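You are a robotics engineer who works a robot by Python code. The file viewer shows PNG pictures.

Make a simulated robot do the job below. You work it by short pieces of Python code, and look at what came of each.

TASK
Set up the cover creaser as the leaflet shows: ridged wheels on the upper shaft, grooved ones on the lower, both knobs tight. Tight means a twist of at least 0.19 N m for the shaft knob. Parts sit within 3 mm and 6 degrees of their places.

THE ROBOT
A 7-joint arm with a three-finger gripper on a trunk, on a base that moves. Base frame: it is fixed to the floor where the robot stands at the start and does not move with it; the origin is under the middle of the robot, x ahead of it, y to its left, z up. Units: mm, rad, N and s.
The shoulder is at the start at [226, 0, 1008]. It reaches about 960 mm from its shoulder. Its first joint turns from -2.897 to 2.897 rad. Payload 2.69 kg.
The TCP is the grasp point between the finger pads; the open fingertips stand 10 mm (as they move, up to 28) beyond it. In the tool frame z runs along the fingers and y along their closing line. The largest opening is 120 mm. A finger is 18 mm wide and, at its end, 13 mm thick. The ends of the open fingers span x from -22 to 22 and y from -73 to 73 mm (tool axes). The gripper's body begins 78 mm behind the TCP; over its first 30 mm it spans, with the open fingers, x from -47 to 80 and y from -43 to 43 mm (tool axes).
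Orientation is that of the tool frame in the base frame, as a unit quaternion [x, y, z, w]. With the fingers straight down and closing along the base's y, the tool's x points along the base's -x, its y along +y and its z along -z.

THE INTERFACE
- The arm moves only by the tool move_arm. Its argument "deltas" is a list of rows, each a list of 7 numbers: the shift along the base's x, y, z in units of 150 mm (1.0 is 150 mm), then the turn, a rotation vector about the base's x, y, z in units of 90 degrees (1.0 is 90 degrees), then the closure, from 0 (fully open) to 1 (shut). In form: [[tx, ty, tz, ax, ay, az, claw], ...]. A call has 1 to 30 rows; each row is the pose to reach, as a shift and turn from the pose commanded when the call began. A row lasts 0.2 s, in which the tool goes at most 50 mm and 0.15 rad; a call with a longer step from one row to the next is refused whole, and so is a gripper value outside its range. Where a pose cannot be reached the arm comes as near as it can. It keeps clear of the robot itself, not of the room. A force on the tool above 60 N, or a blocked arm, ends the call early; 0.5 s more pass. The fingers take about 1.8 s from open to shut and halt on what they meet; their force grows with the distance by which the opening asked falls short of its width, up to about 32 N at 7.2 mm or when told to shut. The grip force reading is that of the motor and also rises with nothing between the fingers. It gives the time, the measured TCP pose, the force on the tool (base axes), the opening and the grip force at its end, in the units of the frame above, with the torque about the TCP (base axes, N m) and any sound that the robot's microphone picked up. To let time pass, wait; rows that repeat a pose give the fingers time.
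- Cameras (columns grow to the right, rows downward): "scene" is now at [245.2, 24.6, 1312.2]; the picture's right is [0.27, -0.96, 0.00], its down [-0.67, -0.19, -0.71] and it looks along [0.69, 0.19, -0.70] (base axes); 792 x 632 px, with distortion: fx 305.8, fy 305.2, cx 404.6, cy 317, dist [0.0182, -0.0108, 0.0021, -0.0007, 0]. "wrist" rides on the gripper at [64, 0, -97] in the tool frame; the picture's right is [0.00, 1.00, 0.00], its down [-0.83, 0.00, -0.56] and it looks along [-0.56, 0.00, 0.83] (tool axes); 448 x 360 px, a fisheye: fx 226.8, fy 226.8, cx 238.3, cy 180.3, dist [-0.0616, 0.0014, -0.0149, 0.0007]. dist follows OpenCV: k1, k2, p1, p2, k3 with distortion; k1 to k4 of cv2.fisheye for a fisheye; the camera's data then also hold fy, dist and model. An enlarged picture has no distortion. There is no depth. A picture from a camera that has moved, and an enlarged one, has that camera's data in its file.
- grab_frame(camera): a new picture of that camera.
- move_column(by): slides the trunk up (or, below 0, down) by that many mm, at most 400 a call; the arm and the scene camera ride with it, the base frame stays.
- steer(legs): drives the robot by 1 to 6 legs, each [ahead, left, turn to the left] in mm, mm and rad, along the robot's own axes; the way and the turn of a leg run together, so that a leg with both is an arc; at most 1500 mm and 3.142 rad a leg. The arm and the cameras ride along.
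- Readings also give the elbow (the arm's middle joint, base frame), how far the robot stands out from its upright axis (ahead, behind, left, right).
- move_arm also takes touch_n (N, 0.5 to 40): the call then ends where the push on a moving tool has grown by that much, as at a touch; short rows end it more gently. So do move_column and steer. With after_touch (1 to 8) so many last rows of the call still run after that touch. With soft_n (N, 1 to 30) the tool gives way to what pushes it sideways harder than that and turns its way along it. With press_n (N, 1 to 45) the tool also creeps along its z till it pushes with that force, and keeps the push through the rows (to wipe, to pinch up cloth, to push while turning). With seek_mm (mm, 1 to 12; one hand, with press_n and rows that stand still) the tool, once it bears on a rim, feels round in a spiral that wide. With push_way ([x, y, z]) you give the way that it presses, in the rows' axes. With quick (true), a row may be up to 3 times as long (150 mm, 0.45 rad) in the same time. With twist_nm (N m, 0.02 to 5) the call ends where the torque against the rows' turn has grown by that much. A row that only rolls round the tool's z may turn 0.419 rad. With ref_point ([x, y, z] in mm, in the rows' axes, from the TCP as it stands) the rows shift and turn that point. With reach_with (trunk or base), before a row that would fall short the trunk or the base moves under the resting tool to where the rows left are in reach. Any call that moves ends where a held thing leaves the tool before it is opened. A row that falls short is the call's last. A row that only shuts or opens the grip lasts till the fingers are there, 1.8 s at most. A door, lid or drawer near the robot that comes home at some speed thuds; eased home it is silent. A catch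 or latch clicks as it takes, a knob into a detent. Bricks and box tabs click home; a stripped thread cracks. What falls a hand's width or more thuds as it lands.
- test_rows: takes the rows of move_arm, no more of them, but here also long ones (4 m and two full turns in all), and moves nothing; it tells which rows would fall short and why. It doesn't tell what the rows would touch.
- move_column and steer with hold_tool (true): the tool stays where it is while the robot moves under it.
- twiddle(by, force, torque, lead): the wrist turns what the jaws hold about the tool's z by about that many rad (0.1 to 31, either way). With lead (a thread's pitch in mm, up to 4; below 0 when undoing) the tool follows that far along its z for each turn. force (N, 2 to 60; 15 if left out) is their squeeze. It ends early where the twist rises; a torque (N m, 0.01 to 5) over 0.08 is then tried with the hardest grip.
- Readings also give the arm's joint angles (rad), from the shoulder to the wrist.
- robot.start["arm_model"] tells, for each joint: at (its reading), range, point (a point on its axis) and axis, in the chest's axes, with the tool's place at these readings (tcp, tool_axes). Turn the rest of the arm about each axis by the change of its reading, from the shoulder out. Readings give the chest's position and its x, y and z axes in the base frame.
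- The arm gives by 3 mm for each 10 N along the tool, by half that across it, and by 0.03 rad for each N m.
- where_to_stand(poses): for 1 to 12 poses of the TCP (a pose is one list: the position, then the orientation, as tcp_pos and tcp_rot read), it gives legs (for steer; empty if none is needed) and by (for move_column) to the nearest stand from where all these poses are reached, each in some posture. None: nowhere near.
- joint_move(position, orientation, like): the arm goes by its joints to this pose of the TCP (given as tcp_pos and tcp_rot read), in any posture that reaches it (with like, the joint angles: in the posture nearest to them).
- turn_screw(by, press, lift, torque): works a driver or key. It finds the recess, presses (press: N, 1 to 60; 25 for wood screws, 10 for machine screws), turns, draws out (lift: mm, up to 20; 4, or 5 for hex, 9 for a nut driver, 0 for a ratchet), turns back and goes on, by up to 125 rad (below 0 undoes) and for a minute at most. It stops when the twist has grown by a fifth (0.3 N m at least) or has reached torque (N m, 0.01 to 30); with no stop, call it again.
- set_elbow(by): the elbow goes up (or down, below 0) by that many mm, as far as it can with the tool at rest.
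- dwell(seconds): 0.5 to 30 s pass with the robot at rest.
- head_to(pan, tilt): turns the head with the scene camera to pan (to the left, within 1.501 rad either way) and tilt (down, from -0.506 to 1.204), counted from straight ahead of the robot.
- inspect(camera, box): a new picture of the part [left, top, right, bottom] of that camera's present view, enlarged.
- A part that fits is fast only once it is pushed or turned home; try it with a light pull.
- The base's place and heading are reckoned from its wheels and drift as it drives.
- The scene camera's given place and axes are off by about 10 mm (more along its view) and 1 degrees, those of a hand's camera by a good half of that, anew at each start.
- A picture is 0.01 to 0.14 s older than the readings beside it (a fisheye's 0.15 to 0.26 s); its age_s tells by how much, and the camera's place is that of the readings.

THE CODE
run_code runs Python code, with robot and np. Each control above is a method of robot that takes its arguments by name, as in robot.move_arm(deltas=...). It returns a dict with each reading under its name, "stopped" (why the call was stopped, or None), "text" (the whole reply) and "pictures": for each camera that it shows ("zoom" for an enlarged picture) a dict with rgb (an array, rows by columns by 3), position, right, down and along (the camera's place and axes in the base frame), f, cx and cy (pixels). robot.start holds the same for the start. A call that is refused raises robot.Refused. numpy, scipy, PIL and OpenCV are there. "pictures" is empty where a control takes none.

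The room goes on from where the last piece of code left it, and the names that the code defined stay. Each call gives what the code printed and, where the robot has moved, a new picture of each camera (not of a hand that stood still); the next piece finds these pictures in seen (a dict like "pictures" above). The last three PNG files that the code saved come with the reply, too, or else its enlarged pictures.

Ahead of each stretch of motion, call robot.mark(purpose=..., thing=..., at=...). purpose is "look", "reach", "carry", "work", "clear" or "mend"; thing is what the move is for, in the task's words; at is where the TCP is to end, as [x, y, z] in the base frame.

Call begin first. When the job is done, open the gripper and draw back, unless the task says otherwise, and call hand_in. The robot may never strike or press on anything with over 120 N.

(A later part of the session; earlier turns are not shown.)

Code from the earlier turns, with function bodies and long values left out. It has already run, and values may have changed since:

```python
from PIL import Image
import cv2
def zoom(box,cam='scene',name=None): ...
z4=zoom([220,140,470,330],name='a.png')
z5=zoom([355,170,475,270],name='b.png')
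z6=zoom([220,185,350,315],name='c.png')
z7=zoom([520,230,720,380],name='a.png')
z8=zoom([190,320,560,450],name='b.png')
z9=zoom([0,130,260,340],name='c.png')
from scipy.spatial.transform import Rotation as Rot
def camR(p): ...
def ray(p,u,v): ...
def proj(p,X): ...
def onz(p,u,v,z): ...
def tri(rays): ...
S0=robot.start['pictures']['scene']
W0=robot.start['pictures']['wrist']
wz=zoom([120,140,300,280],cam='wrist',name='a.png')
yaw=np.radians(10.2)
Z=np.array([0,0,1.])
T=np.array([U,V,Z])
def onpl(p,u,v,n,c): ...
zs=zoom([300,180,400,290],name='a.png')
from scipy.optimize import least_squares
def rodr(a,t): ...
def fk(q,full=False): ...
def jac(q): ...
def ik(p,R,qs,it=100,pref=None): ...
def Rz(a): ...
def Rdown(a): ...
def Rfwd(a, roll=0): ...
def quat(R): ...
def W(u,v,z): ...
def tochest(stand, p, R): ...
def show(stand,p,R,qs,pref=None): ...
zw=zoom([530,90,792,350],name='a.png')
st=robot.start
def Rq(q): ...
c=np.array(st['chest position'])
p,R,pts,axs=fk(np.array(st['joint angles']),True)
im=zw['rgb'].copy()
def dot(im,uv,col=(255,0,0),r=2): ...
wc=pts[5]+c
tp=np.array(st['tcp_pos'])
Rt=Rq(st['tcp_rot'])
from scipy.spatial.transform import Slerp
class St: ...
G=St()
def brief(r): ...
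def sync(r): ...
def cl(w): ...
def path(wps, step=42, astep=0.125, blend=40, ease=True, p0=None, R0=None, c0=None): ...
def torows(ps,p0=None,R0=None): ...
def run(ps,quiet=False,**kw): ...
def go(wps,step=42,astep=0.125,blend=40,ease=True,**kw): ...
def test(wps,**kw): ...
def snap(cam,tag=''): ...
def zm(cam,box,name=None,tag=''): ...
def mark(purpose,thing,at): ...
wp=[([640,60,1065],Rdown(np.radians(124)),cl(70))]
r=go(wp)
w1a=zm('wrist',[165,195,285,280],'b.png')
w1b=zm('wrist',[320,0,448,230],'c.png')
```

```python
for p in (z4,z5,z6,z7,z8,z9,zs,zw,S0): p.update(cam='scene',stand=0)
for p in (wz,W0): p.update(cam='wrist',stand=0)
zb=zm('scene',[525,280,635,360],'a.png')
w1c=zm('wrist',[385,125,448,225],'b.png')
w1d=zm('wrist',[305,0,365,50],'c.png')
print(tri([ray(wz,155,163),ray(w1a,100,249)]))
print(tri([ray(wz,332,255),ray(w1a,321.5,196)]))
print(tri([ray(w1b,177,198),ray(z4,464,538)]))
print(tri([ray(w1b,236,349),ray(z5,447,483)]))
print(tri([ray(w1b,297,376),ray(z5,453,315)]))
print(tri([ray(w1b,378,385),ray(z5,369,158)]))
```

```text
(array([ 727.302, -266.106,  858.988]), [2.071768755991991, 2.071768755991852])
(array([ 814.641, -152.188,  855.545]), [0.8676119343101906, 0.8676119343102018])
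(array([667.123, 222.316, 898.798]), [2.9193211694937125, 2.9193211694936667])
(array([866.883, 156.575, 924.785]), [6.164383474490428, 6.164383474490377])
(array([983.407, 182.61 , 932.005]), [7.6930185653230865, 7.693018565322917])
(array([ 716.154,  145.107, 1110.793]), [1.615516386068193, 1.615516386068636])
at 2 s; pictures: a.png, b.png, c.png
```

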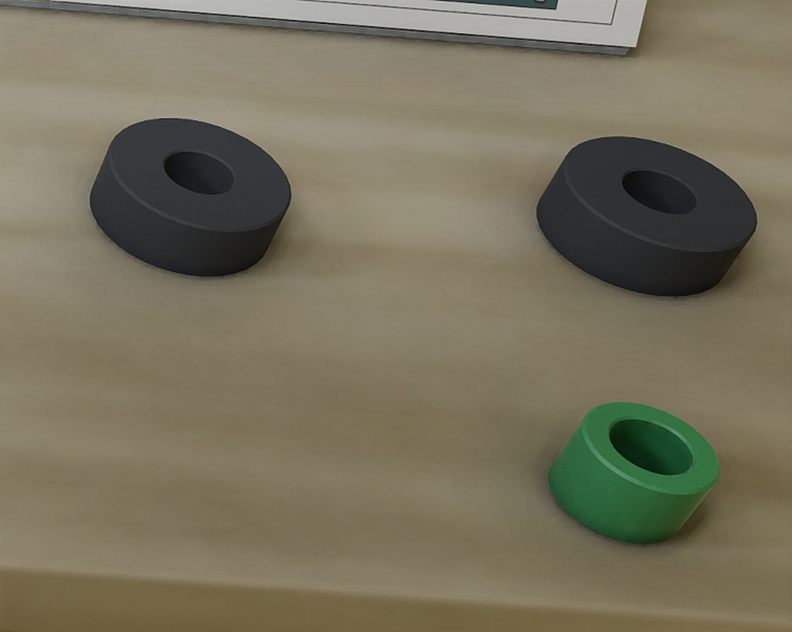

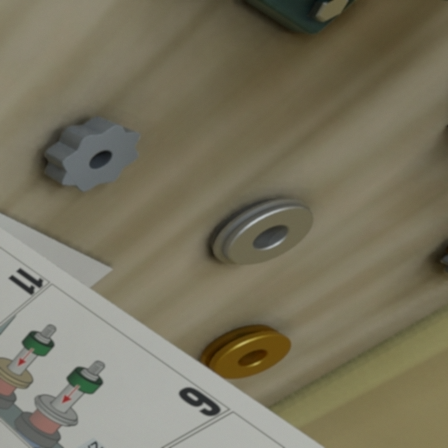

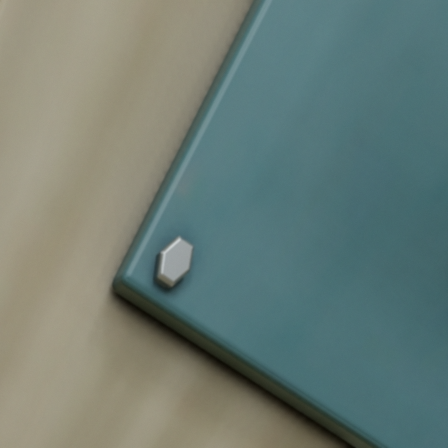

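```python
CAL={'wrist':np.zeros(6),'scene':np.zeros(6)}   # shift (cam axes, mm), turn (cam axes, rad)
STD={0:np.zeros(3)}   # per stand correction of odometry: dx,dy,dyaw about PIV
PIV=W(800,186,0)
def cor(p,cal=None,std=None):
    cal=CAL if cal is None else cal; std=STD if std is None else std
    c=cal[p['cam']];R=camR(p);o=np.array(p['position'],float)+R@c[:3];R=R@Rot.from_rotvec(c[3:]).as_matrix()
    if std is not False:
        s=std.get(p['stand'],np.zeros(3));Q=Rz(s[2]);o=Q@(o-PIV)+PIV+np.array([s[0],s[1],0]);R=Q@R
    q=dict(p);q.update(position=o,right=R[:,0],down=R[:,1],along=R[:,2]);return q
OBS=[]
def ob(n,p,u,v,s=1.0): OBS.append((n,p,u,v,s))
ob('green2',wz,155,163);ob('green2',w1a,100,249);ob('green2',zb,651,446.5)
ob('blk2',wz,332,255);ob('blk2',w1a,321.5,196);ob('blk2',zb,199,172)
ob('blk1',wz,152,287);ob('blk1',zb,659,191.5)
ob('boltFR',w1d,176,260);ob('boltFR',z4,464.5,538)
ob('knob1',w1c,101,159);ob('knob1',z5,447,483)
ob('silver',w1c,270.5,237);ob('silver',z5,453,315)
PTS={}
def ba(extra=None,verbose=True):
    names=sorted({o[0] for o in OBS});sts=sorted({o[1]['stand'] for o in OBS}-{REF})
    for n in names:
        if n not in PTS:
            os_=[o for o in OBS if o[0]==n]
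            PTS[n]=onz(cor(os_[0][1]),os_[0][2],os_[0][3],860)
    x0=np.r_[CAL['wrist'],CAL['scene'],np.ravel([STD.get(s,np.zeros(3)) for s in sts]),np.ravel([PTS[n] for n in names])]
    def un(x):
        cal={'wrist':x[:6],'scene':x[6:12]};std={s:x[12+3*i:15+3*i] for i,s in enumerate(sts)};std[REF]=np.zeros(3)
        k=12+3*len(sts);return cal,std,{n:x[k+3*i:k+3*i+3] for i,n in enumerate(names)}
    rays0=[camR(p).T@ray(p,u,v)[1] for n,p,u,v,s in OBS]
    def res(x,det=False):
        cal,std,P=un(x);out=[];cache={};dd=[]
        for (n,p,u,v,s),d0 in zip(OBS,rays0):
            if id(p) not in cache: cache[id(p)]=cor(p,cal,std)
            q=cache[id(p)];d=camR(q)@d0;X=P[n]-q['position'];e=np.cross(X,d)
            sig=s*np.hypot(0.4,np.linalg.norm(X)*(0.002 if p['cam']=='wrist' else 0.0012))
            out+=list(e/sig);dd.append(np.linalg.norm(e))
        out+=list(cal['wrist'][:3]/3.5)+list(cal['wrist'][3:]/0.008)+list(cal['scene'][:3]/[6,6,10])+list(cal['scene'][3:]/0.013)
        for s in sts: out+=list(std[s]/[15,15,0.02])
        if extra: out+=list(extra(P,cal,std))
        if det: return dd
        return np.array(out)
    sc=np.r_[[1,1,1,.002,.002,.002]*2,[1,1,.002]*len(sts),[1]*3*len(names)]
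    sol=least_squares(res,x0,x_scale=sc,loss='soft_l1',f_scale=2)
    cal,std,P=un(sol.x);CAL.update(cal);STD.update(std);PTS.update(P)
    C=np.linalg.pinv(sol.jac.T@sol.jac);sd=un(np.sqrt(np.diag(C)))
    if verbose:
        dd=res(sol.x,True)
        for k in cal: print(k,cal[k][:3],np.degrees(cal[k][3:]),'sd',sd[0][k][:3],np.degrees(sd[0][k][3:]))
        for s in std: print('stand',s,std[s][:2],np.degrees(std[s][2]))
        for n in names: print(n,T@P[n],'sd',sd[2][n],'res',np.round([d for d,o in zip(dd,OBS) if o[0]==n],1))
REF=0
def ex(P,cal,std): return [(P['blk1'][2]-P['blk2'][2])/0.3,(P['green2'][2]-P['blk2'][2]-3)/2,(P['boltFR'][2]-P['blk2'][2]+2)/3,(P['silver'][2]-P['blk2'][2]+5)/3,(P['knob1'][2]-P['blk2'][2]-5)/4]
ba(ex)
```

```text
wrist [3.888 4.287 1.144] [-0.584 -0.117  0.142] sd [2.526 3.619 3.21 ] [0.438 0.314 0.398]
scene [-2.107  9.128 -8.423] [ 0.1   -0.303 -1.048] sd [4.761 5.23  5.806] [0.348 0.351 0.351]
stand 0 [0. 0.] 0.0
blk1 [ 784.519 -430.468  867.667] sd [2.616 2.383 5.981] res [0.3 0.5]
blk2 [ 775.354 -291.906  867.671] sd [1.649 1.784 5.972] res [0.7 0.4 0.8]
boltFR [713.877 110.705 867.48 ] sd [2.98  4.811 6.048] res [0.2 0.4]
green2 [ 671.564 -385.267  870.939] sd [2.058 2.182 6.275] res [0.3 0.5 0.2]
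knob1 [957.708   5.606 872.562] sd [6.264 4.355 6.941] res [0.2 0.3]
silver [1132.721   12.743  862.152] sd [9.014 5.202 6.711] res [0.7 0.8]
at 2 s; pictures: none, as the robot has not moved
```

```python
mark('look','floor to the left',G.p)
r=robot.head_to(pan=1.25,tilt=0.95);G.r=r;brief(r)
```

```text
t 4.2 stop: None tcp [639.7, 60.6, 1067.0] uvz [ 640.321  -53.639 1067.   ] F [-0.6, 0.5, 1.9] Tq [0.01, -0.01, -0.01] w 70.0 ff 0.0
   q [0.897, 2.059, -1.148, 1.768, 2.154, -1.836, 2.037] elbow [ 396.09 -298.56 1189.6 ] base [-0.1, 2.6, -0.001] chest z 1006.6
at 4 s; pictures: scene, wrist
```

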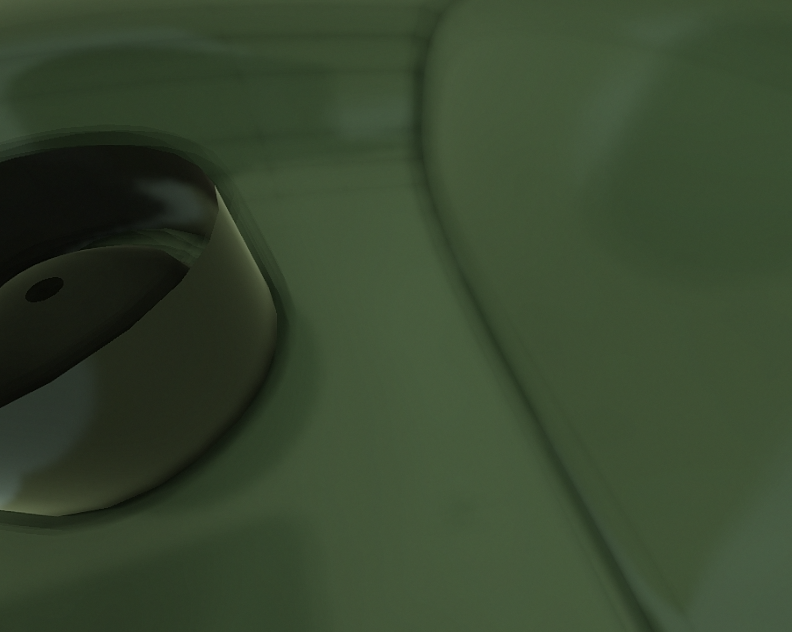

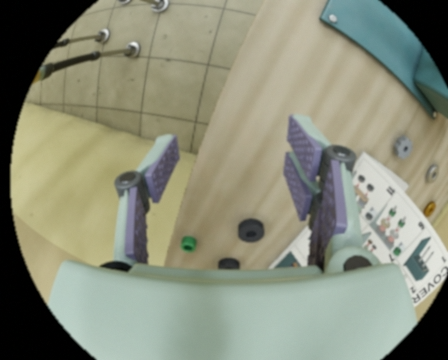

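```python
print({k:v for k,v in seen['scene'].items() if k!='rgb'})
r=robot.head_to(pan=0.95,tilt=0.6);G.r=r;brief(r)
```

```text
{'position': array([ 181.9,   77.3, 1296.3]), 'right': array([ 0.948, -0.317,  0.   ]), 'down': array([-0.258, -0.771, -0.583]), 'along': array([ 0.185,  0.553, -0.813]), 'f': 305.8, 'cx': 404.6, 'cy': 317.0, 'fy': 305.2, 'dist': array([ 0.018, -0.011,  0.002, -0.001,  0.   ]), 'model': 'radial', 'age_s': 0.028}
t 5.4 stop: None tcp [639.7, 60.6, 1067.0] uvz [ 640.321  -53.639 1067.   ] F [-0.1, 0.3, 0.1] Tq [0.02, -0.01, 0.01] w 70.0 ff 0.1
   q [0.897, 2.059, -1.148, 1.768, 2.154, -1.836, 2.037] elbow [ 396.09 -298.56 1189.6 ] base [-0.1, 2.6, -0.001] chest z 1006.6
at 5 s; pictures: scene, wrist
```

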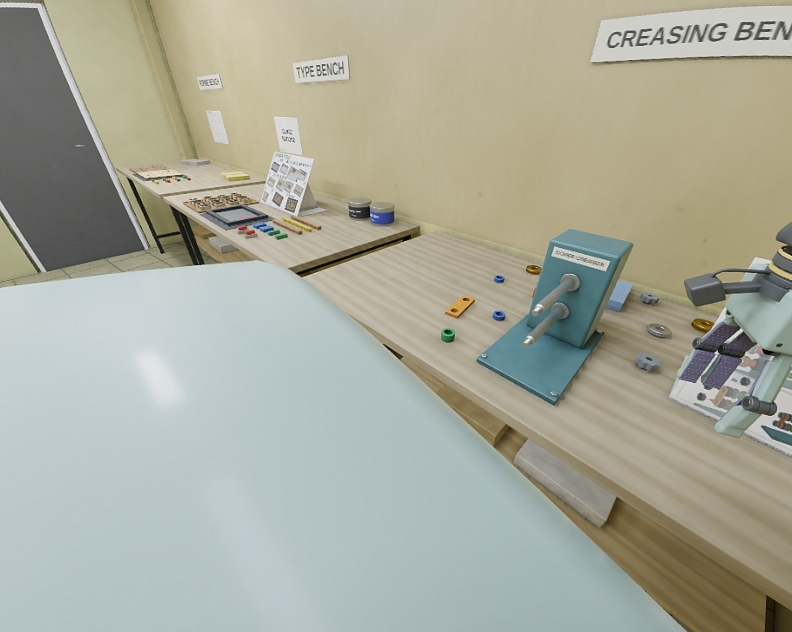

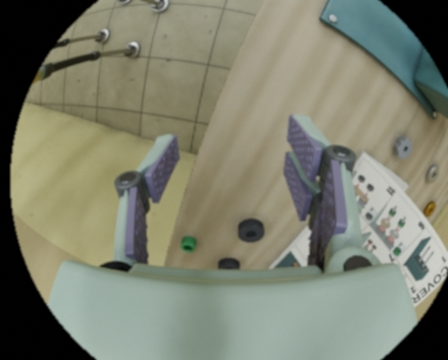

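```python
s2a=zm('scene',[430,255,560,365],'a.png')
s2b=zm('scene',[500,260,630,405],'b.png')
s2c=zm('scene',[600,275,730,385],'c.png')
```

```text
at 5 s; pictures: a.png, b.png, c.png
```

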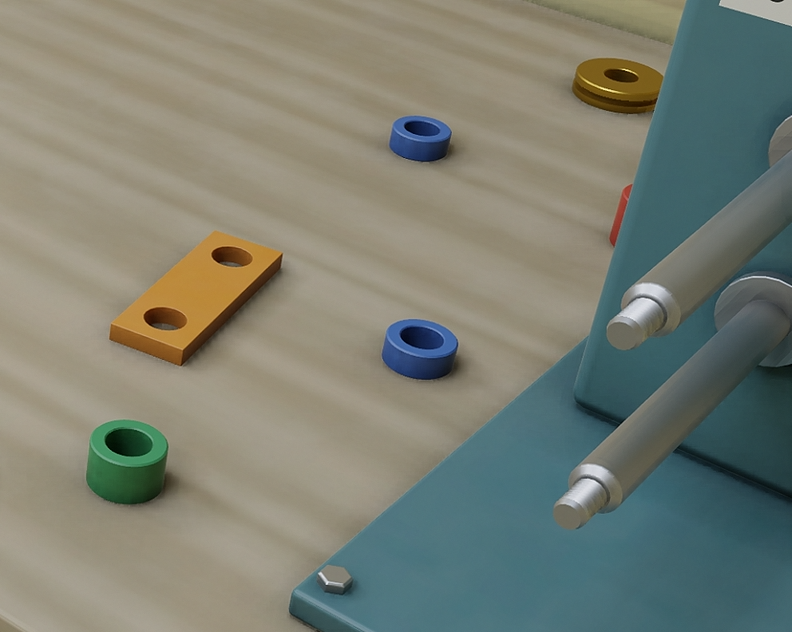

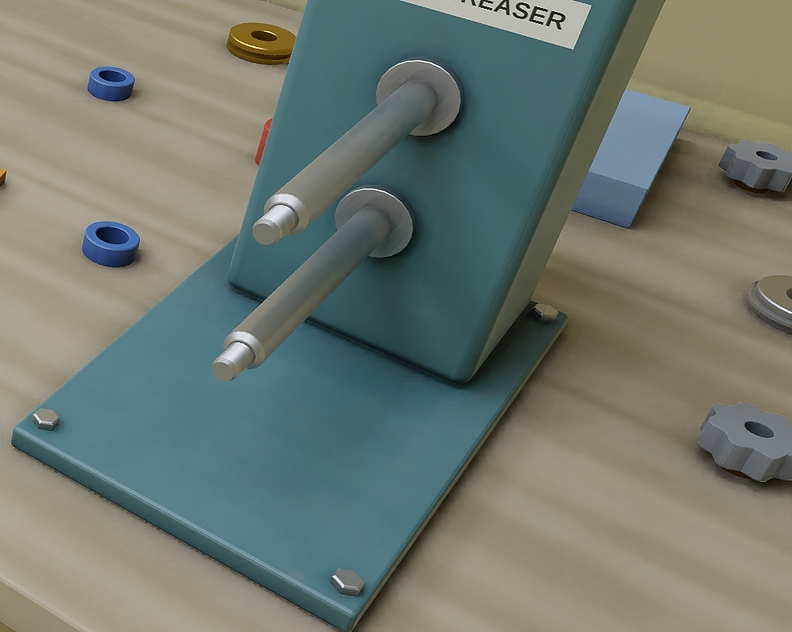

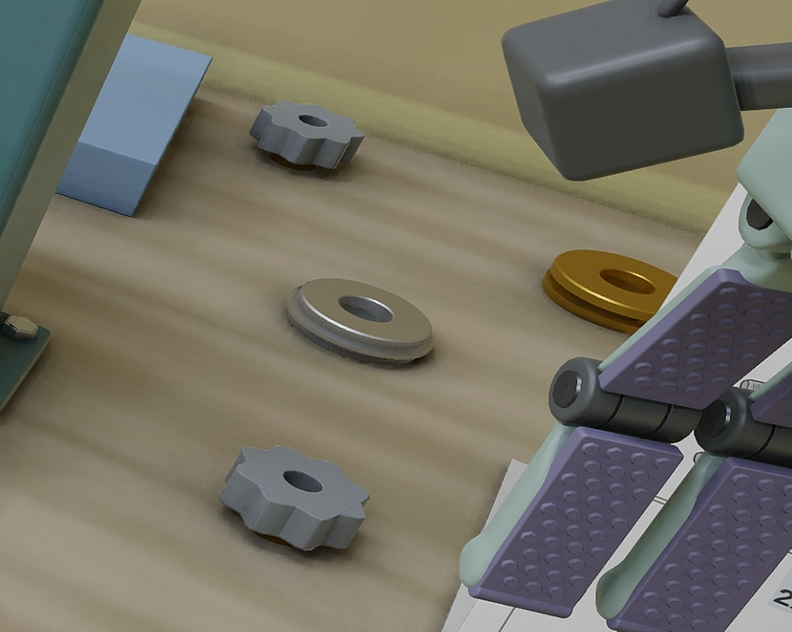

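```python
ob('blue1',s2a,421.5,337);ob('blue1',z6,450,336)
ob('blue2',s2a,421,128);ob('blue2',z6,384,157)
ob('green1',s2a,129,442);ob('green1',z6,224.5,524)
ob('plA',s2a,165.5,318.5);ob('plA',z6,216.5,403)
ob('plB',s2a,231.5,256.5);ob('plB',z6,257,326)
ob('boltFL',s2a,336,575);ob('boltFL',z6,451,558)
ob('tipU',s2a,623,333);ob('tipU',zs,219,348)
ob('tipL',s2a,568,514.5);ob('tipL',zs,257,538)
ob('boltFR',s2b,347,578)
ob('knob1',s2c,303,481.5);ob('silver',s2c,366,308);ob('knob2',s2c,312.5,120.5);ob('knob2',z5,370,158)
ob('brass1',s2c,627,280);ob('brass1',w1c,253.5,358);ob('brass2',s2a,621,75.5)
def ex(P,cal,std):
    o=[(P['blk1'][2]-P['blk2'][2])/0.3,(P['green2'][2]-P['green1'][2])/0.3,(P['boltFR'][2]-P['boltFL'][2])/0.3,(P['blue1'][2]-P['blue2'][2])/0.3,(P['plA'][2]-P['plB'][2])/0.3,
       (P['knob1'][2]-P['knob2'][2])/0.3,(P['brass1'][2]-P['brass2'][2])/0.3,(P['brass1'][2]-P['silver'][2])/0.5,
       (P['green2'][2]-P['blk2'][2]-3)/2,(P['boltFR'][2]-P['blk2'][2]+2)/3,(P['silver'][2]-P['blk2'][2]+5)/3,(P['knob1'][2]-P['blk2'][2]-5)/4,(P['blue1'][2]-P['blk2'][2]+5)/3,(P['plA'][2]-P['blk2'][2]+8)/3]
    o+=list((P['tipU'][:2]-P['tipL'][:2])/0.2)
    a=P['boltFL']-P['boltFR'];a=a/np.linalg.norm(a);o+=[((P['tipU']-(P['boltFL']+P['boltFR'])/2)@a)/0.4]
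    return o
ba(ex)
def base(): return np.array(G.r['robot x, y, heading'],float)
def leg(a,b):
    d=Rz(-a[2])[:2,:2]@(np.array(b[:2])-a[:2]);t=b[2]-a[2]
    if abs(t)>1e-4:
        M=np.array([[np.sin(t),-(1-np.cos(t))],[1-np.cos(t),np.sin(t)]])/t;d=np.linalg.solve(M,d)
    return [float(d[0]),float(d[1]),float(t)]
def standpose(su,sv,h):
    c=W(su-226*np.cos(h),sv-226*np.sin(h),0);return np.array([c[0],c[1],yaw+h])
def drive(poses,**kw):
    a=base();legs=[]
    for b in poses: legs.append(leg(a,np.array(b)));a=np.array(b)
    print('legs',np.array(legs));r=robot.steer(legs=legs,**kw);sync(r);G.stand+=1;STD[G.stand]=STD[G.stand-1].copy();brief(r);return r
mark('reach','blue spacer',W(917,333,880))
r=robot.head_to(pan=-0.2,tilt=0.7);G.r=r
r=drive([[-10,470,-0.27],standpose(470,620,-0.6)])
```

```text
wrist [ 3.318  1.937 -1.109] [-0.374 -0.03   0.129] sd [1.691 2.647 2.926] [0.336 0.227 0.209]
scene [ -8.359  16.745 -14.424] [ 0.373 -0.177 -1.16 ] sd [2.291 3.683 2.503] [0.204 0.169 0.082]
stand 0 [0. 0.] 0.0
blk1 [ 785.341 -432.786  863.017] sd [2.142 1.659 4.45 ] res [0.2 0.3]
blk2 [ 775.864 -291.822  863.019] sd [1.57  1.533 4.44 ] res [0.6 0.3 0.9]
blue1 [895.968 344.929 857.688] sd [4.527 4.066 5.3  ] res [0.2 0.2]
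blue2 [1096.091  463.711  857.686] sd [6.299 5.613 5.308] res [0.5 0.5]
boltFL [711.256 274.9   861.928] sd [2.024 2.57  4.657] res [0.2 0.2]
boltFR [713.863 117.064 861.932] sd [1.626 2.049 4.651] res [0.2 0.2 0.6]
brass1 [1258.998  -64.664  857.789] sd [8.176 2.994 5.356] res [0.4 0.4]
brass2 [1252.799  415.557  857.789] sd [8.369 5.92  5.365] res [0.]
green1 [717.204 384.397 865.83 ] sd [1.832 2.941 4.611] res [0.1 0.2]
green2 [ 670.81  -387.149  865.829] sd [1.878 1.259 4.601] res [0.5 0.7 0.4]
knob1 [961.158   9.803 868.315] sd [5.07  2.341 5.573] res [0.3 0.2 0.4]
knob2 [1300.677   74.698  868.314] sd [9.016 3.883 5.581] res [0.3 0.3]
plA [822.478 443.648 855.216] sd [3.9   4.521 5.289] res [0.3 0.3]
plB [895.573 456.23  855.216] sd [4.485 4.831 5.297] res [0.3 0.3]
silver [1139.698   17.298  857.792] sd [6.6   2.865 5.333] res [0.2 0.6 0.3]
tipL [712.464 195.995 939.143] sd [2.896 2.45  4.892] res [0.2 0.2]
tipU [ 712.466  195.99  1014.578] sd [2.898 2.44  4.592] res [0.2 0.2]
legs [[-73.169 463.174  -0.269]
 [ 40.201 350.713  -0.152]]
t 14.1 stop: None tcp [756.0, 576.6, 1066.2] uvz [ 846.159  433.611 1066.2  ] F [1.3, 0.4, 0.0] Tq [-0.02, 0.01, 0.0] w 70.0 ff 0.1
   q [0.897, 2.061, -1.15, 1.768, 2.154, -1.836, 2.037] elbow [ 524.273  311.076 1189.3  ] base [150.7, 790.6, -0.433] chest z 1007.5
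at 14 s; pictures: scene, wrist
```

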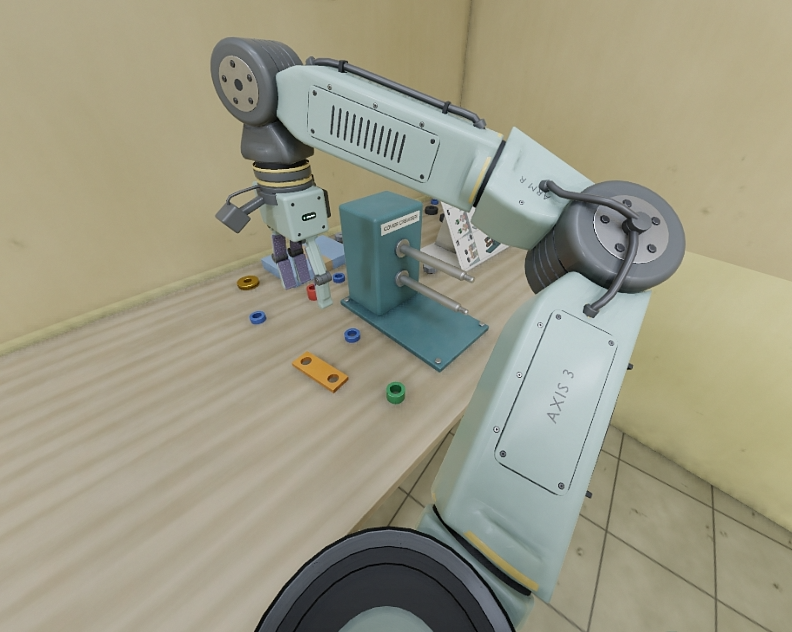

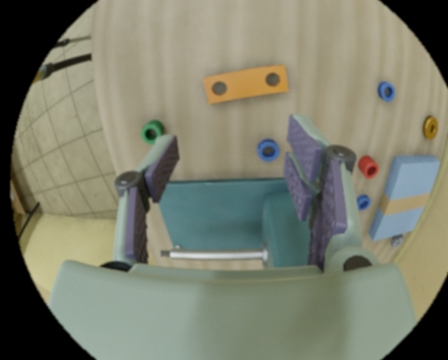

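```python
S3=snap('scene');W3=snap('wrist')
s3a=zm('scene',[230,260,380,400],'a.png')
s3b=zm('scene',[380,235,500,375],'b.png')
s3c=zm('scene',[405,185,505,285],'c.png')
```

```text
at 14 s; pictures: a.png, b.png, c.png
```

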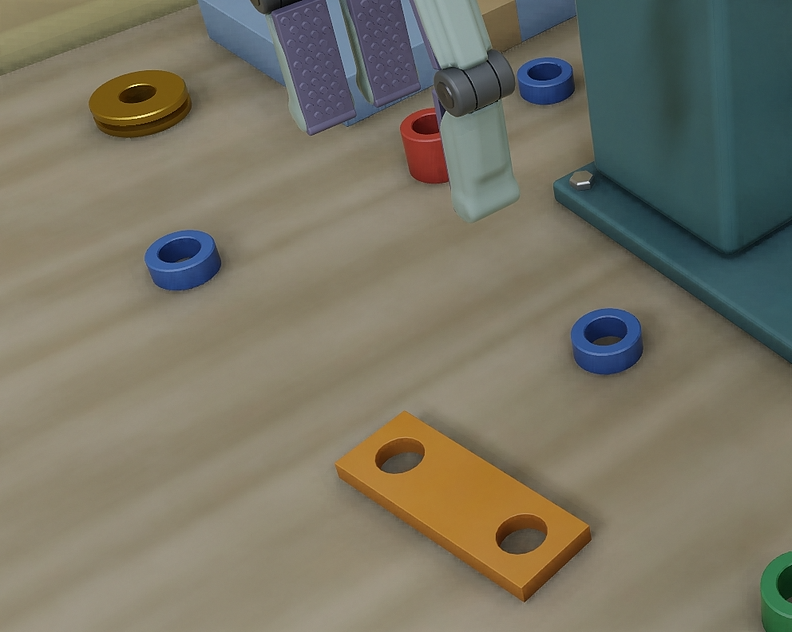

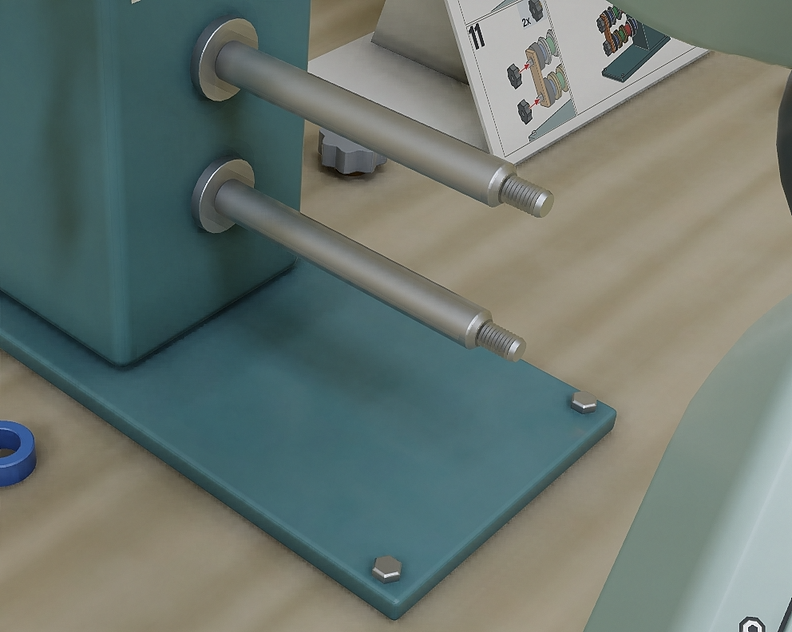

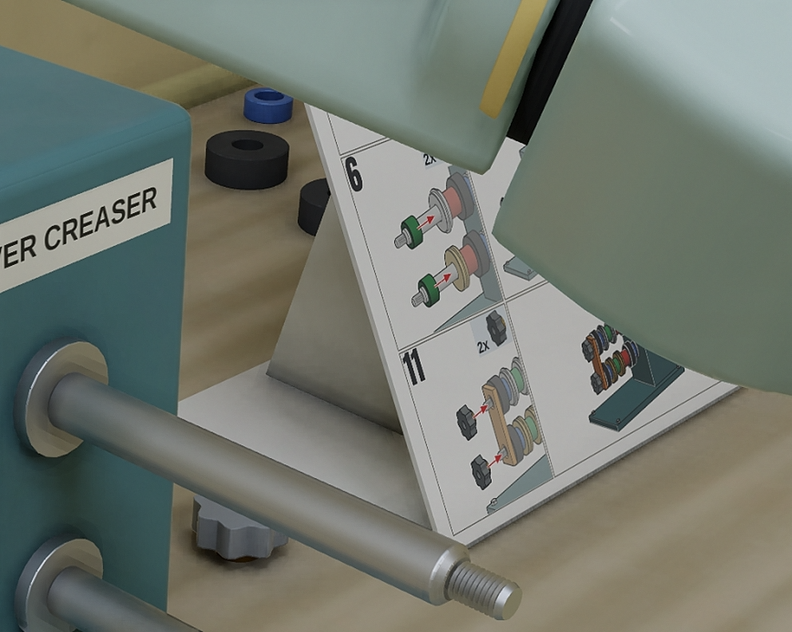

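```python
w3a=zm('wrist',[195,55,305,170],'a.png')
w3b=zm('wrist',[150,205,280,275],'b.png')
w3c=zm('wrist',[340,70,448,250],'c.png')
```

```text
at 14 s; pictures: a.png, b.png, c.png
```

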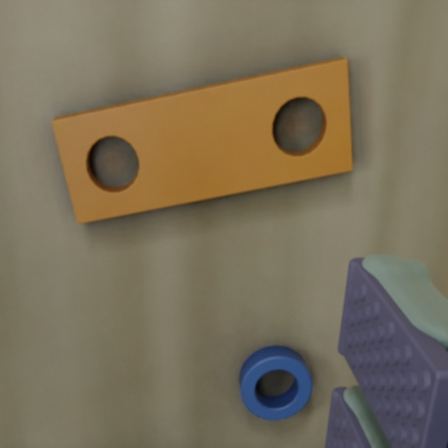

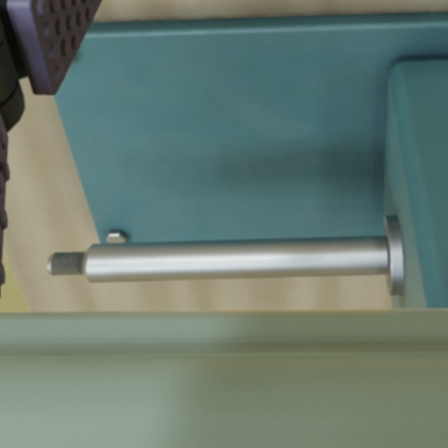

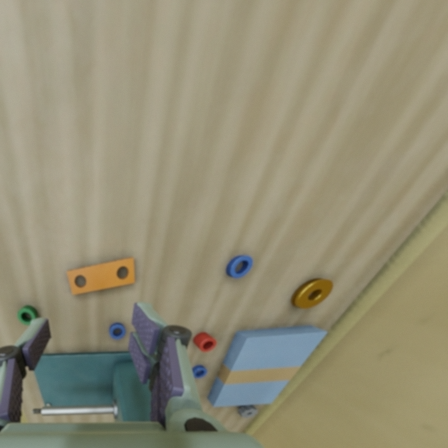

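```python
w3d=zm('wrist',[350,140,400,220],'a.png')
w3e=zm('wrist',[372,75,445,145],'b.png')
s3d=zm('scene',[375,365,425,410],'c.png')
ob('blue1',s3a,605.5,329.5);ob('blue1',w3a,277,389.5)
ob('blue2',s3a,180.5,249.5);ob('brass2',s3a,137.5,93);ob('blue3',s3a,545,72)
ob('plA',s3a,521.5,534);ob('plB',s3a,400,455.5);ob('plA',w3a,112.5,164);ob('plB',w3a,299.5,126.5)
ob('boltBL',s3a,581.5,177.5);ob('boltFL',s3b,387,565);ob('boltFR',s3b,584.5,398)
ob('tipU',s3b,544.5,205);ob('tipL',s3b,517,349.5);ob('tipL',w3b,48.5,264)
ob('colU',s3b,228.5,61,2);ob('colL',s3b,227,198,2);ob('colU',zs,346,122,2);ob('colL',zs,369,296,2);ob('colL',w3b,389,255.5,2)
ob('colU',s2b,418,98,2);ob('colL',s2b,374,223,2)
ob('blue4',s3c,268,96);ob('blk3',s3c,247,144.5)
```

```text
at 14 s; pictures: a.png, b.png, c.png
```

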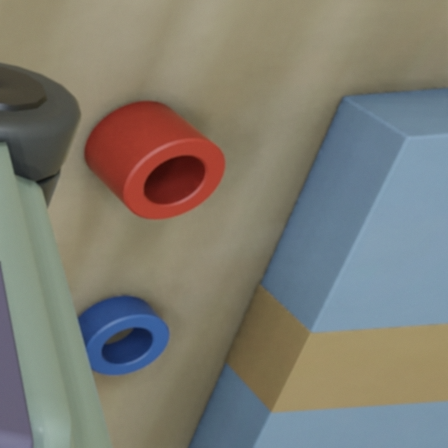

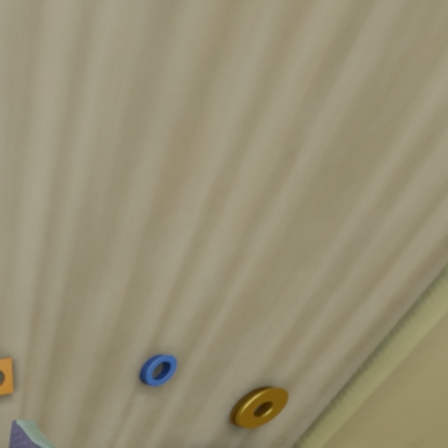

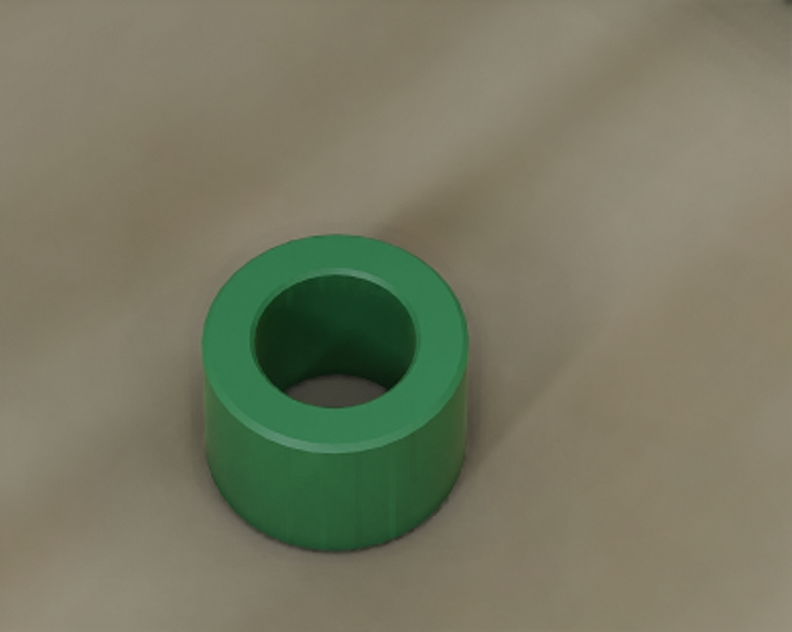

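```python
ob('green1',s3d,335,339);ob('red1',w3d,175,180);ob('blue3',w3d,127,345);ob('blue2',w3e,160,371);ob('brass2',w3e,263,410)
ex0=ex
def ex(P,cal,std):
    o=ex0(P,cal,std)
    o+=[(P['blue3'][2]-P['blue1'][2])/0.3,(P['blue4'][2]-P['blue1'][2])/0.3,(P['blk3'][2]-P['blk1'][2])/0.3,(P['boltBL'][2]-P['boltFL'][2])/0.3,(P['red1'][2]-P['blue1'][2]-16)/2,
        (P['colU'][2]-P['tipU'][2])/0.3,(P['colL'][2]-P['tipL'][2])/0.3]
    o+=list((P['colU'][:2]-P['colL'][:2])/0.2)
    return o
REF=1;STD[0]=np.zeros(3);STD[1]=np.zeros(3)
ba(ex)
```

```text
wrist [ 2.364  5.945 -2.851] [-0.113  0.282  0.044] sd [1.396 2.68  2.919] [0.266 0.167 0.152]
scene [ -8.101  17.567 -15.875] [ 0.557 -0.284 -1.322] sd [1.57  3.301 2.366] [0.119 0.131 0.066]
stand 0 [-0.877 -8.101] -0.45719210871540705
stand 1 [0. 0.] 0.0
blk1 [ 779.762 -439.451  865.182] sd [3.198 1.594 4.116] res [0.2 0.4]
blk2 [ 771.376 -298.79   865.184] sd [2.627 1.42  4.105] res [0.6 0.6 0.4]
blk3 [1264.682 -358.384  865.182] sd [6.145 4.928 4.127] res [0.]
blue1 [894.853 338.197 860.199] sd [1.41  0.993 3.929] res [0.1 0.7 0.6 0.4]
blue2 [1095.331  456.395  860.234] sd [2.052 1.322 3.936] res [0.5 0.4 1.1 1. ]
blue3 [1106.983  220.87   860.183] sd [2.308 1.663 3.938] res [1.3 1.3]
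blue4 [1324.45  -450.787  860.199] sd [6.646 5.519 3.94 ] res [0.]
boltBL [998.956 272.996 864.179] sd [2.633 1.558 4.04 ] res [0.]
boltFL [708.786 268.586 864.179] sd [1.453 1.065 4.029] res [0.5 0.6 0.3]
boltFR [711.203 110.629 864.204] sd [1.684 1.221 4.035] res [0.7 1.  0.5 0.5]
brass1 [1258.435  -74.162  860.272] sd [5.287 2.29  4.32 ] res [0.9 1. ]
brass2 [1254.839  407.942  860.282] sd [3.595 1.634 4.316] res [0.1 0.9 0.7]
colL [885.406 192.578 941.214] sd [1.86  1.282 3.918] res [1.2 0.3 1.3 0.6]
colU [ 885.4    192.576 1016.337] sd [1.865 1.283 3.903] res [0.9 0.3 0.4]
green1 [715.83  378.45  867.609] sd [1.326 1.037 4.072] res [0.4 0.5 0.1]
green2 [ 666.032 -393.856  867.606] sd [3.029 1.686 4.083] res [0.7 0.5 0.9]
knob1 [961.707   2.033 868.869] sd [5.08  1.701 5.26 ] res [0.5 0.8 0.2]
knob2 [1305.272   66.199  868.87 ] sd [8.477 2.939 5.269] res [0.4 0.4]
plA [823.056 438.291 856.319] sd [1.122 0.914 3.885] res [0.4 0.6 0.1 0.1]
plB [896.899 450.8   856.317] sd [1.279 0.979 3.888] res [0.2 0.5 0.2 0. ]
red1 [1083.887  313.458  876.199] sd [2.88  1.811 4.408] res [0.]
silver [1138.749    8.842  860.249] sd [4.232 1.823 4.332] res [1.2 1.2 0.1]
tipL [709.062 189.714 941.25 ] sd [1.39  1.057 3.912] res [0.3 0.2 0.3 0.6]
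tipU [ 709.065  189.7   1016.354] sd [1.396 1.054 3.898] res [0.4 0.3 0.4]
at 14 s; pictures: none, as the robot has not moved
```

```python
def width_px(p,a,b,X):
    q=cor(p);d=(np.array(X)-q['position']);o,da=ray(q,*a);o,db=ray(q,*b)
    return 2*np.linalg.norm(d)*np.sin(np.arccos(da@db)/2)
print('green OD',width_px(s3d,(202,345),(469,345),PTS['green1']),'ID',width_px(s3d,(255,341),(416,341),PTS['green1']))
def height(p,top,bot,z):
    q=cor(p);A=onz(q,*top,z);o,d=ray(q,*bot);t=((A-o)[:2]@d[:2])/(d[:2]@d[:2]);return z-(o+t*d)[2]
print('green h',height(s3d,(335,449),(335,551),PTS['green1'][2]))
print('blue OD',width_px(s2a,(385,340),(459,342),PTS['blue1']),'h',height(s3a,(607,353),(608,374),PTS['blue1'][2]))
print('blk OD',width_px(zb,(108,150),(291,198),PTS['blk2']),'h',height(zb,(215,230),(200,275),PTS['blk2'][2]))
print('shaft',width_px(w3b,(220,241.5),(220,279),(PTS['tipL']+PTS['colL'])/2),'stud',width_px(w3b,(65,252),(65,275),PTS['tipL']))
b=PTS['blue1'];Rp=Rdown(yaw+np.pi/2)
wp=[([b[0],b[1],935],Rp,cl(55))]
test(wp)
mark('reach','blue spacer',[b[0],b[1],877])
r=go(wp)
w4=zm('wrist',[150,110,330,270],'a.png')
s4=zm('scene',[290,270,400,370],'b.png')
```

```text
green OD 33.88799238964208 ID 20.444484625982344
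green h 21.464960778274644
blue OD 34.26236833714577 h 13.773474822903836
blk OD 53.52360149889426 h 17.77116307205506
shaft 18.489165579962872 stud 11.492205752424127
every row is in reach
t 15.7 stop: None tcp [818.5, 491.4, 934.5] uvz [892.584 338.69  934.5  ] F [-0.2, 0.3, -1.0] Tq [0.01, 0.0, 0.0] w 55.6 ff 0.1
   q [0.864, 1.861, -1.407, 1.682, 1.88, -1.696, 1.822] elbow [ 540.947  280.642 1111.9  ] base [150.5, 790.4, -0.433] chest z 1006.9
   > joints allow a turn about the tool's z of: [1.222, -4.887]
at 16 s; pictures: scene, wrist, a.png, b.png
```

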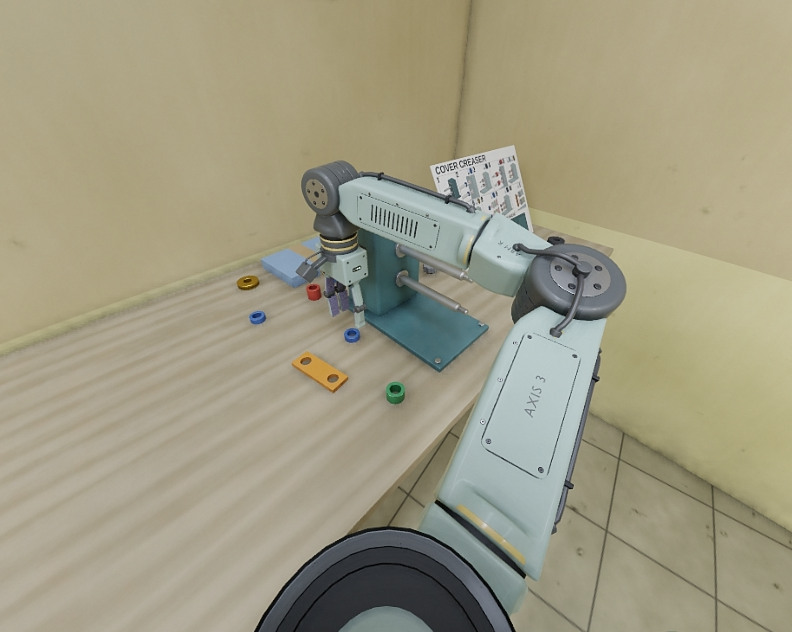

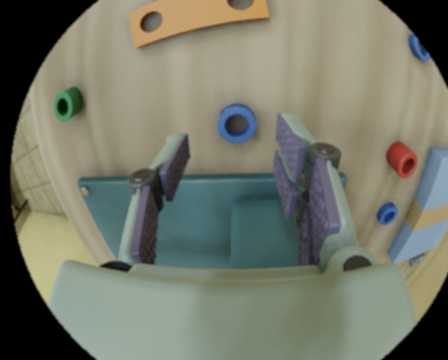

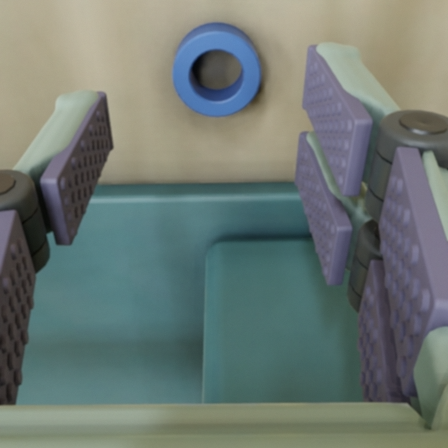

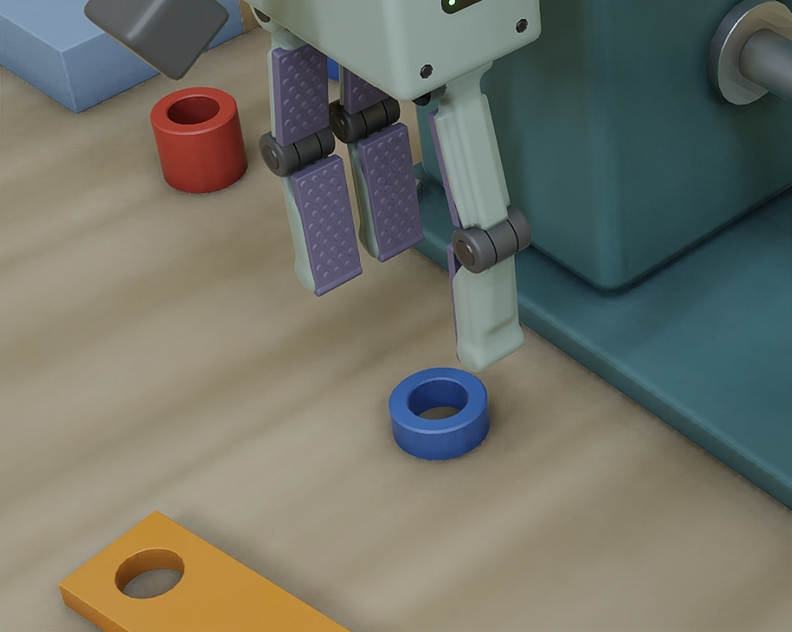

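```python
w4b=zm('wrist',[45,75,125,210],'a.png')
w4c=zm('wrist',[365,130,430,235],'b.png')
ob('blue1',w4,217,75);ob('blue1',s4,439,396);ob('red1',s4,193,107);ob('plB',s4,149.5,573)
TOBS=[]
def tob(p,u,v,xc,sa,sy,w,zt): TOBS.append((p,camR(p).T@ray(p,u,v)[1],xc,sa,sy,w,zt))
for (u,v,xc,sa,sy) in [(106,92,0,1,-1),(113,148,0,-1,-1),(308,47,13,1,1),(303,107,13,-1,1),(300,133,-13,1,1),(295,183,-13,-1,1)]: tob(w4,u,v,xc,sa,sy,55.6,None)
for (u,v,xc,sa,sy) in [(319,296,13,1,1),(361,276,13,-1,1),(383,261,-13,1,1),(423,243,-13,-1,1)]: tob(s4,u,v,xc,sa,sy,55.6,None)
wz['rd']=robot.start
for (u,v,xc,sa,sy) in [(66,70,0,1,-1),(82,126,0,-1,-1)]: tob(wz,u,v,xc,sa,sy,119.9,10)
ob('pad',w4,106,92,1e4);PTS['pad']=np.array([8,26.5,0.])
ex1=ex
def ex(P,cal,std):
    o=ex1(P,cal,std);a,zt,_=P['pad'];o+=[(a-8)/1,(zt-26.5)/1.5,P['pad'][2]]
    for p,d0,xc,sa,sy,w,z in TOBS:
        q=cor(p,cal,False);rd=p['rd'];X=np.array(rd['tcp_pos'])+Rq(rd['tcp_rot'])@np.array([xc+sa*a,sy*w/2,zt if z is None else z])
        o+=list(np.cross(X-q['position'],camR(q)@d0)/(0.7 if p['cam']=='wrist' else 1.2))
    return o
ba(ex)
print(np.round(np.linalg.norm(np.reshape(ex(PTS,CAL,STD)[-3*len(TOBS):],(-1,3)),axis=1),1),PTS['pad'])
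```

```text
wrist [ 2.732  3.951 -4.352] [-0.657  0.189  0.285] sd [0.456 0.551 0.808] [0.129 0.125 0.117]
scene [ -8.235  15.455 -17.344] [ 0.529 -0.18  -1.274] sd [1.432 1.564 0.817] [0.116 0.116 0.05 ]
stand 0 [-2.199 -7.918] -0.5274844820244791
stand 1 [0. 0.] 0.0
blk1 [ 776.971 -439.804  867.883] sd [2.842 1.468 1.426] res [0.3 0.4]
blk2 [ 769.108 -299.178  867.882] sd [2.2   1.255 1.395] res [0.8 1.  0.5]
blk3 [1261.546 -358.531  867.883] sd [5.619 4.876 1.457] res [0.]
blue1 [895.285 336.486 862.036] sd [0.609 0.583 1.217] res [0.8 1.2 0.1 1.4 0.8 0.7]
blue2 [1095.351  454.876  862.063] sd [1.48  0.893 1.245] res [0.8 0.7 1.1 1.3]
blue3 [1107.108  218.736  862.015] sd [1.793 1.352 1.251] res [1. 1.]
blue4 [1322.593 -452.855  862.036] sd [6.028 5.415 1.253] res [0.]
boltBL [998.202 271.916 866.41 ] sd [2.211 1.374 1.359] res [0.]
boltFL [708.166 268.012 866.41 ] sd [0.99  0.883 1.326] res [0.4 0.5 0.4]
boltFR [710.246 109.946 866.457] sd [1.029 1.028 1.327] res [0.9 1.  0.5 0.6]
brass1 [1259.74   -77.233  862.115] sd [5.206 2.023 2.128] res [1.7 1.8]
brass2 [1254.773  405.936  862.119] sd [3.169 1.162 2.121] res [0.4 0.7 0.8]
colL [884.701 191.554 943.462] sd [1.335 1.089 1.244] res [1.2 0.3 1.4 0.7]
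colU [ 884.694  191.552 1018.674] sd [1.341 1.09  1.248] res [1.  0.2 0.5]
green1 [715.243 377.755 870.235] sd [0.945 0.831 1.361] res [0.4 0.4 0.2]
green2 [ 663.025 -393.438  870.275] sd [2.533 1.477 1.366] res [0.4 0.7 0.4]
knob1 [959.879   0.636 871.491] sd [4.728 1.441 3.334] res [0.6 0.9 0.2]
knob2 [1303.027   63.657  871.492] sd [8.183 2.657 3.347] res [0.5 0.5]
pad [13.452 25.881 -0.   ] sd [0.253 0.895 1.   ] res [627.]
plA [823.38  437.711 858.086] sd [0.712 0.636 1.21 ] res [0.5 0.5 0.4 0.4]
plB [897.235 449.912 858.096] sd [0.783 0.6   1.214] res [0.2 0.4 0.4 0.4 0.4]
red1 [1084.167  311.075  878.473] sd [2.505 1.35  2.152] res [1.  1.4]
silver [1138.587    6.715  862.111] sd [3.893 1.543 2.146] res [1.6 1.5 0.2]
tipL [708.172 189.167 943.503] sd [0.807 0.869 1.224] res [0.3 0.3 0.4 1.2]
tipU [ 708.181  189.144 1018.699] sd [0.815 0.865 1.23 ] res [0.4 0.3 0.3]
[0.5 0.7 0.5 0.1 0.4 0.  0.5 1.  0.4 1.  0.4 0.6] [ 8.656 27.854 -0.   ]
at 16 s; pictures: a.png, b.png
```

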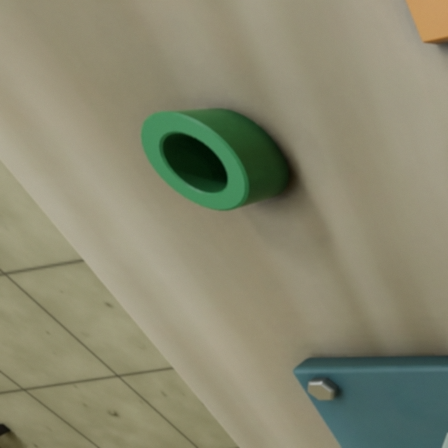

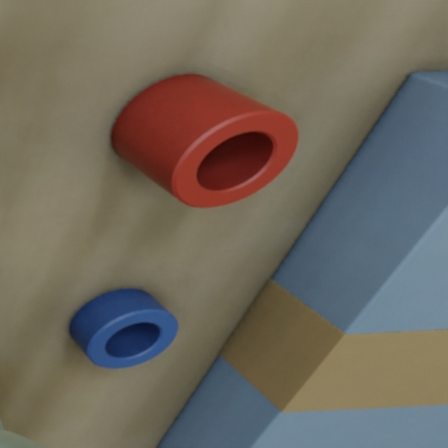

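```python
ob('green1',w4b,193,162);ob('boltFL',w4b,320,389);ob('red1',w4c,235.5,161);ob('blue3',w4c,133,340)
ba(ex,False)
for n in ('blue1','blue2','blue3','red1','green1','tipU','tipL','colU'): print(n,T@PTS[n])
def run(ps,quiet=False,**kw):
    while ps:
        part,ps=ps[:30],ps[30:]
        r=robot.move_arm(deltas=torows(part),**kw)
        G.claw=part[-1][2]
        if ps and not r['stopped']: G.r=r;G.p,G.R=part[-1][0],part[-1][1]
        else: sync(r)
        if r['stopped']: break
    if not quiet: brief(r)
    return r
def grip(w,n=1,**kw): return run([(G.p,G.R,cl(w))]*n,**kw)
sync(G.r)
b=PTS['blue1']
r=go([([b[0],b[1],893],Rp,cl(50))])
r=go([([b[0],b[1],878],Rp,cl(50))],step=6,touch_n=4)
w5=zm('wrist',[170,110,310,230],'a.png')
s5=zm('scene',[320,300,385,360],'b.png')
```

```text
blue1 [895.664 335.898 860.142]
blue2 [1096.649  454.751  860.176]
blue3 [1106.938  217.775  860.115]
red1 [1085.198  308.998  875.049]
green1 [716.941 376.217 867.134]
tipU [ 708.633  187.694 1016.942]
tipL [708.595 187.706 941.873]
colU [ 885.347  190.309 1016.929]
t 16.6 stop: None tcp [823.1, 488.8, 894.1] uvz [896.65  335.316 894.1  ] F [0.2, -0.2, 0.3] Tq [0.04, 0.0, 0.01] w 49.6 ff 0.0
   q [0.859, 1.801, -1.456, 1.709, 1.813, -1.651, 1.833] elbow [ 542.711  274.635 1090.6  ] base [150.6, 790.4, -0.433] chest z 1006.9
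   > joints allow a turn about the tool's z of: [1.222, -4.712]
t 17.9 stop: None tcp [822.7, 490.0, 877.9] uvz [896.469 336.568 877.9  ] F [0.4, -0.1, 0.1] Tq [-0.01, 0.0, 0.0] w 49.6 ff 0.1
   q [0.864, 1.791, -1.487, 1.726, 1.801, -1.618, 1.838] elbow [ 543.032  275.288 1088.6  ] base [150.5, 790.4, -0.433] chest z 1006.8
   > joints allow a turn about the tool's z of: [1.222, -4.712]
at 18 s; pictures: scene, wrist, a.png, b.png
```

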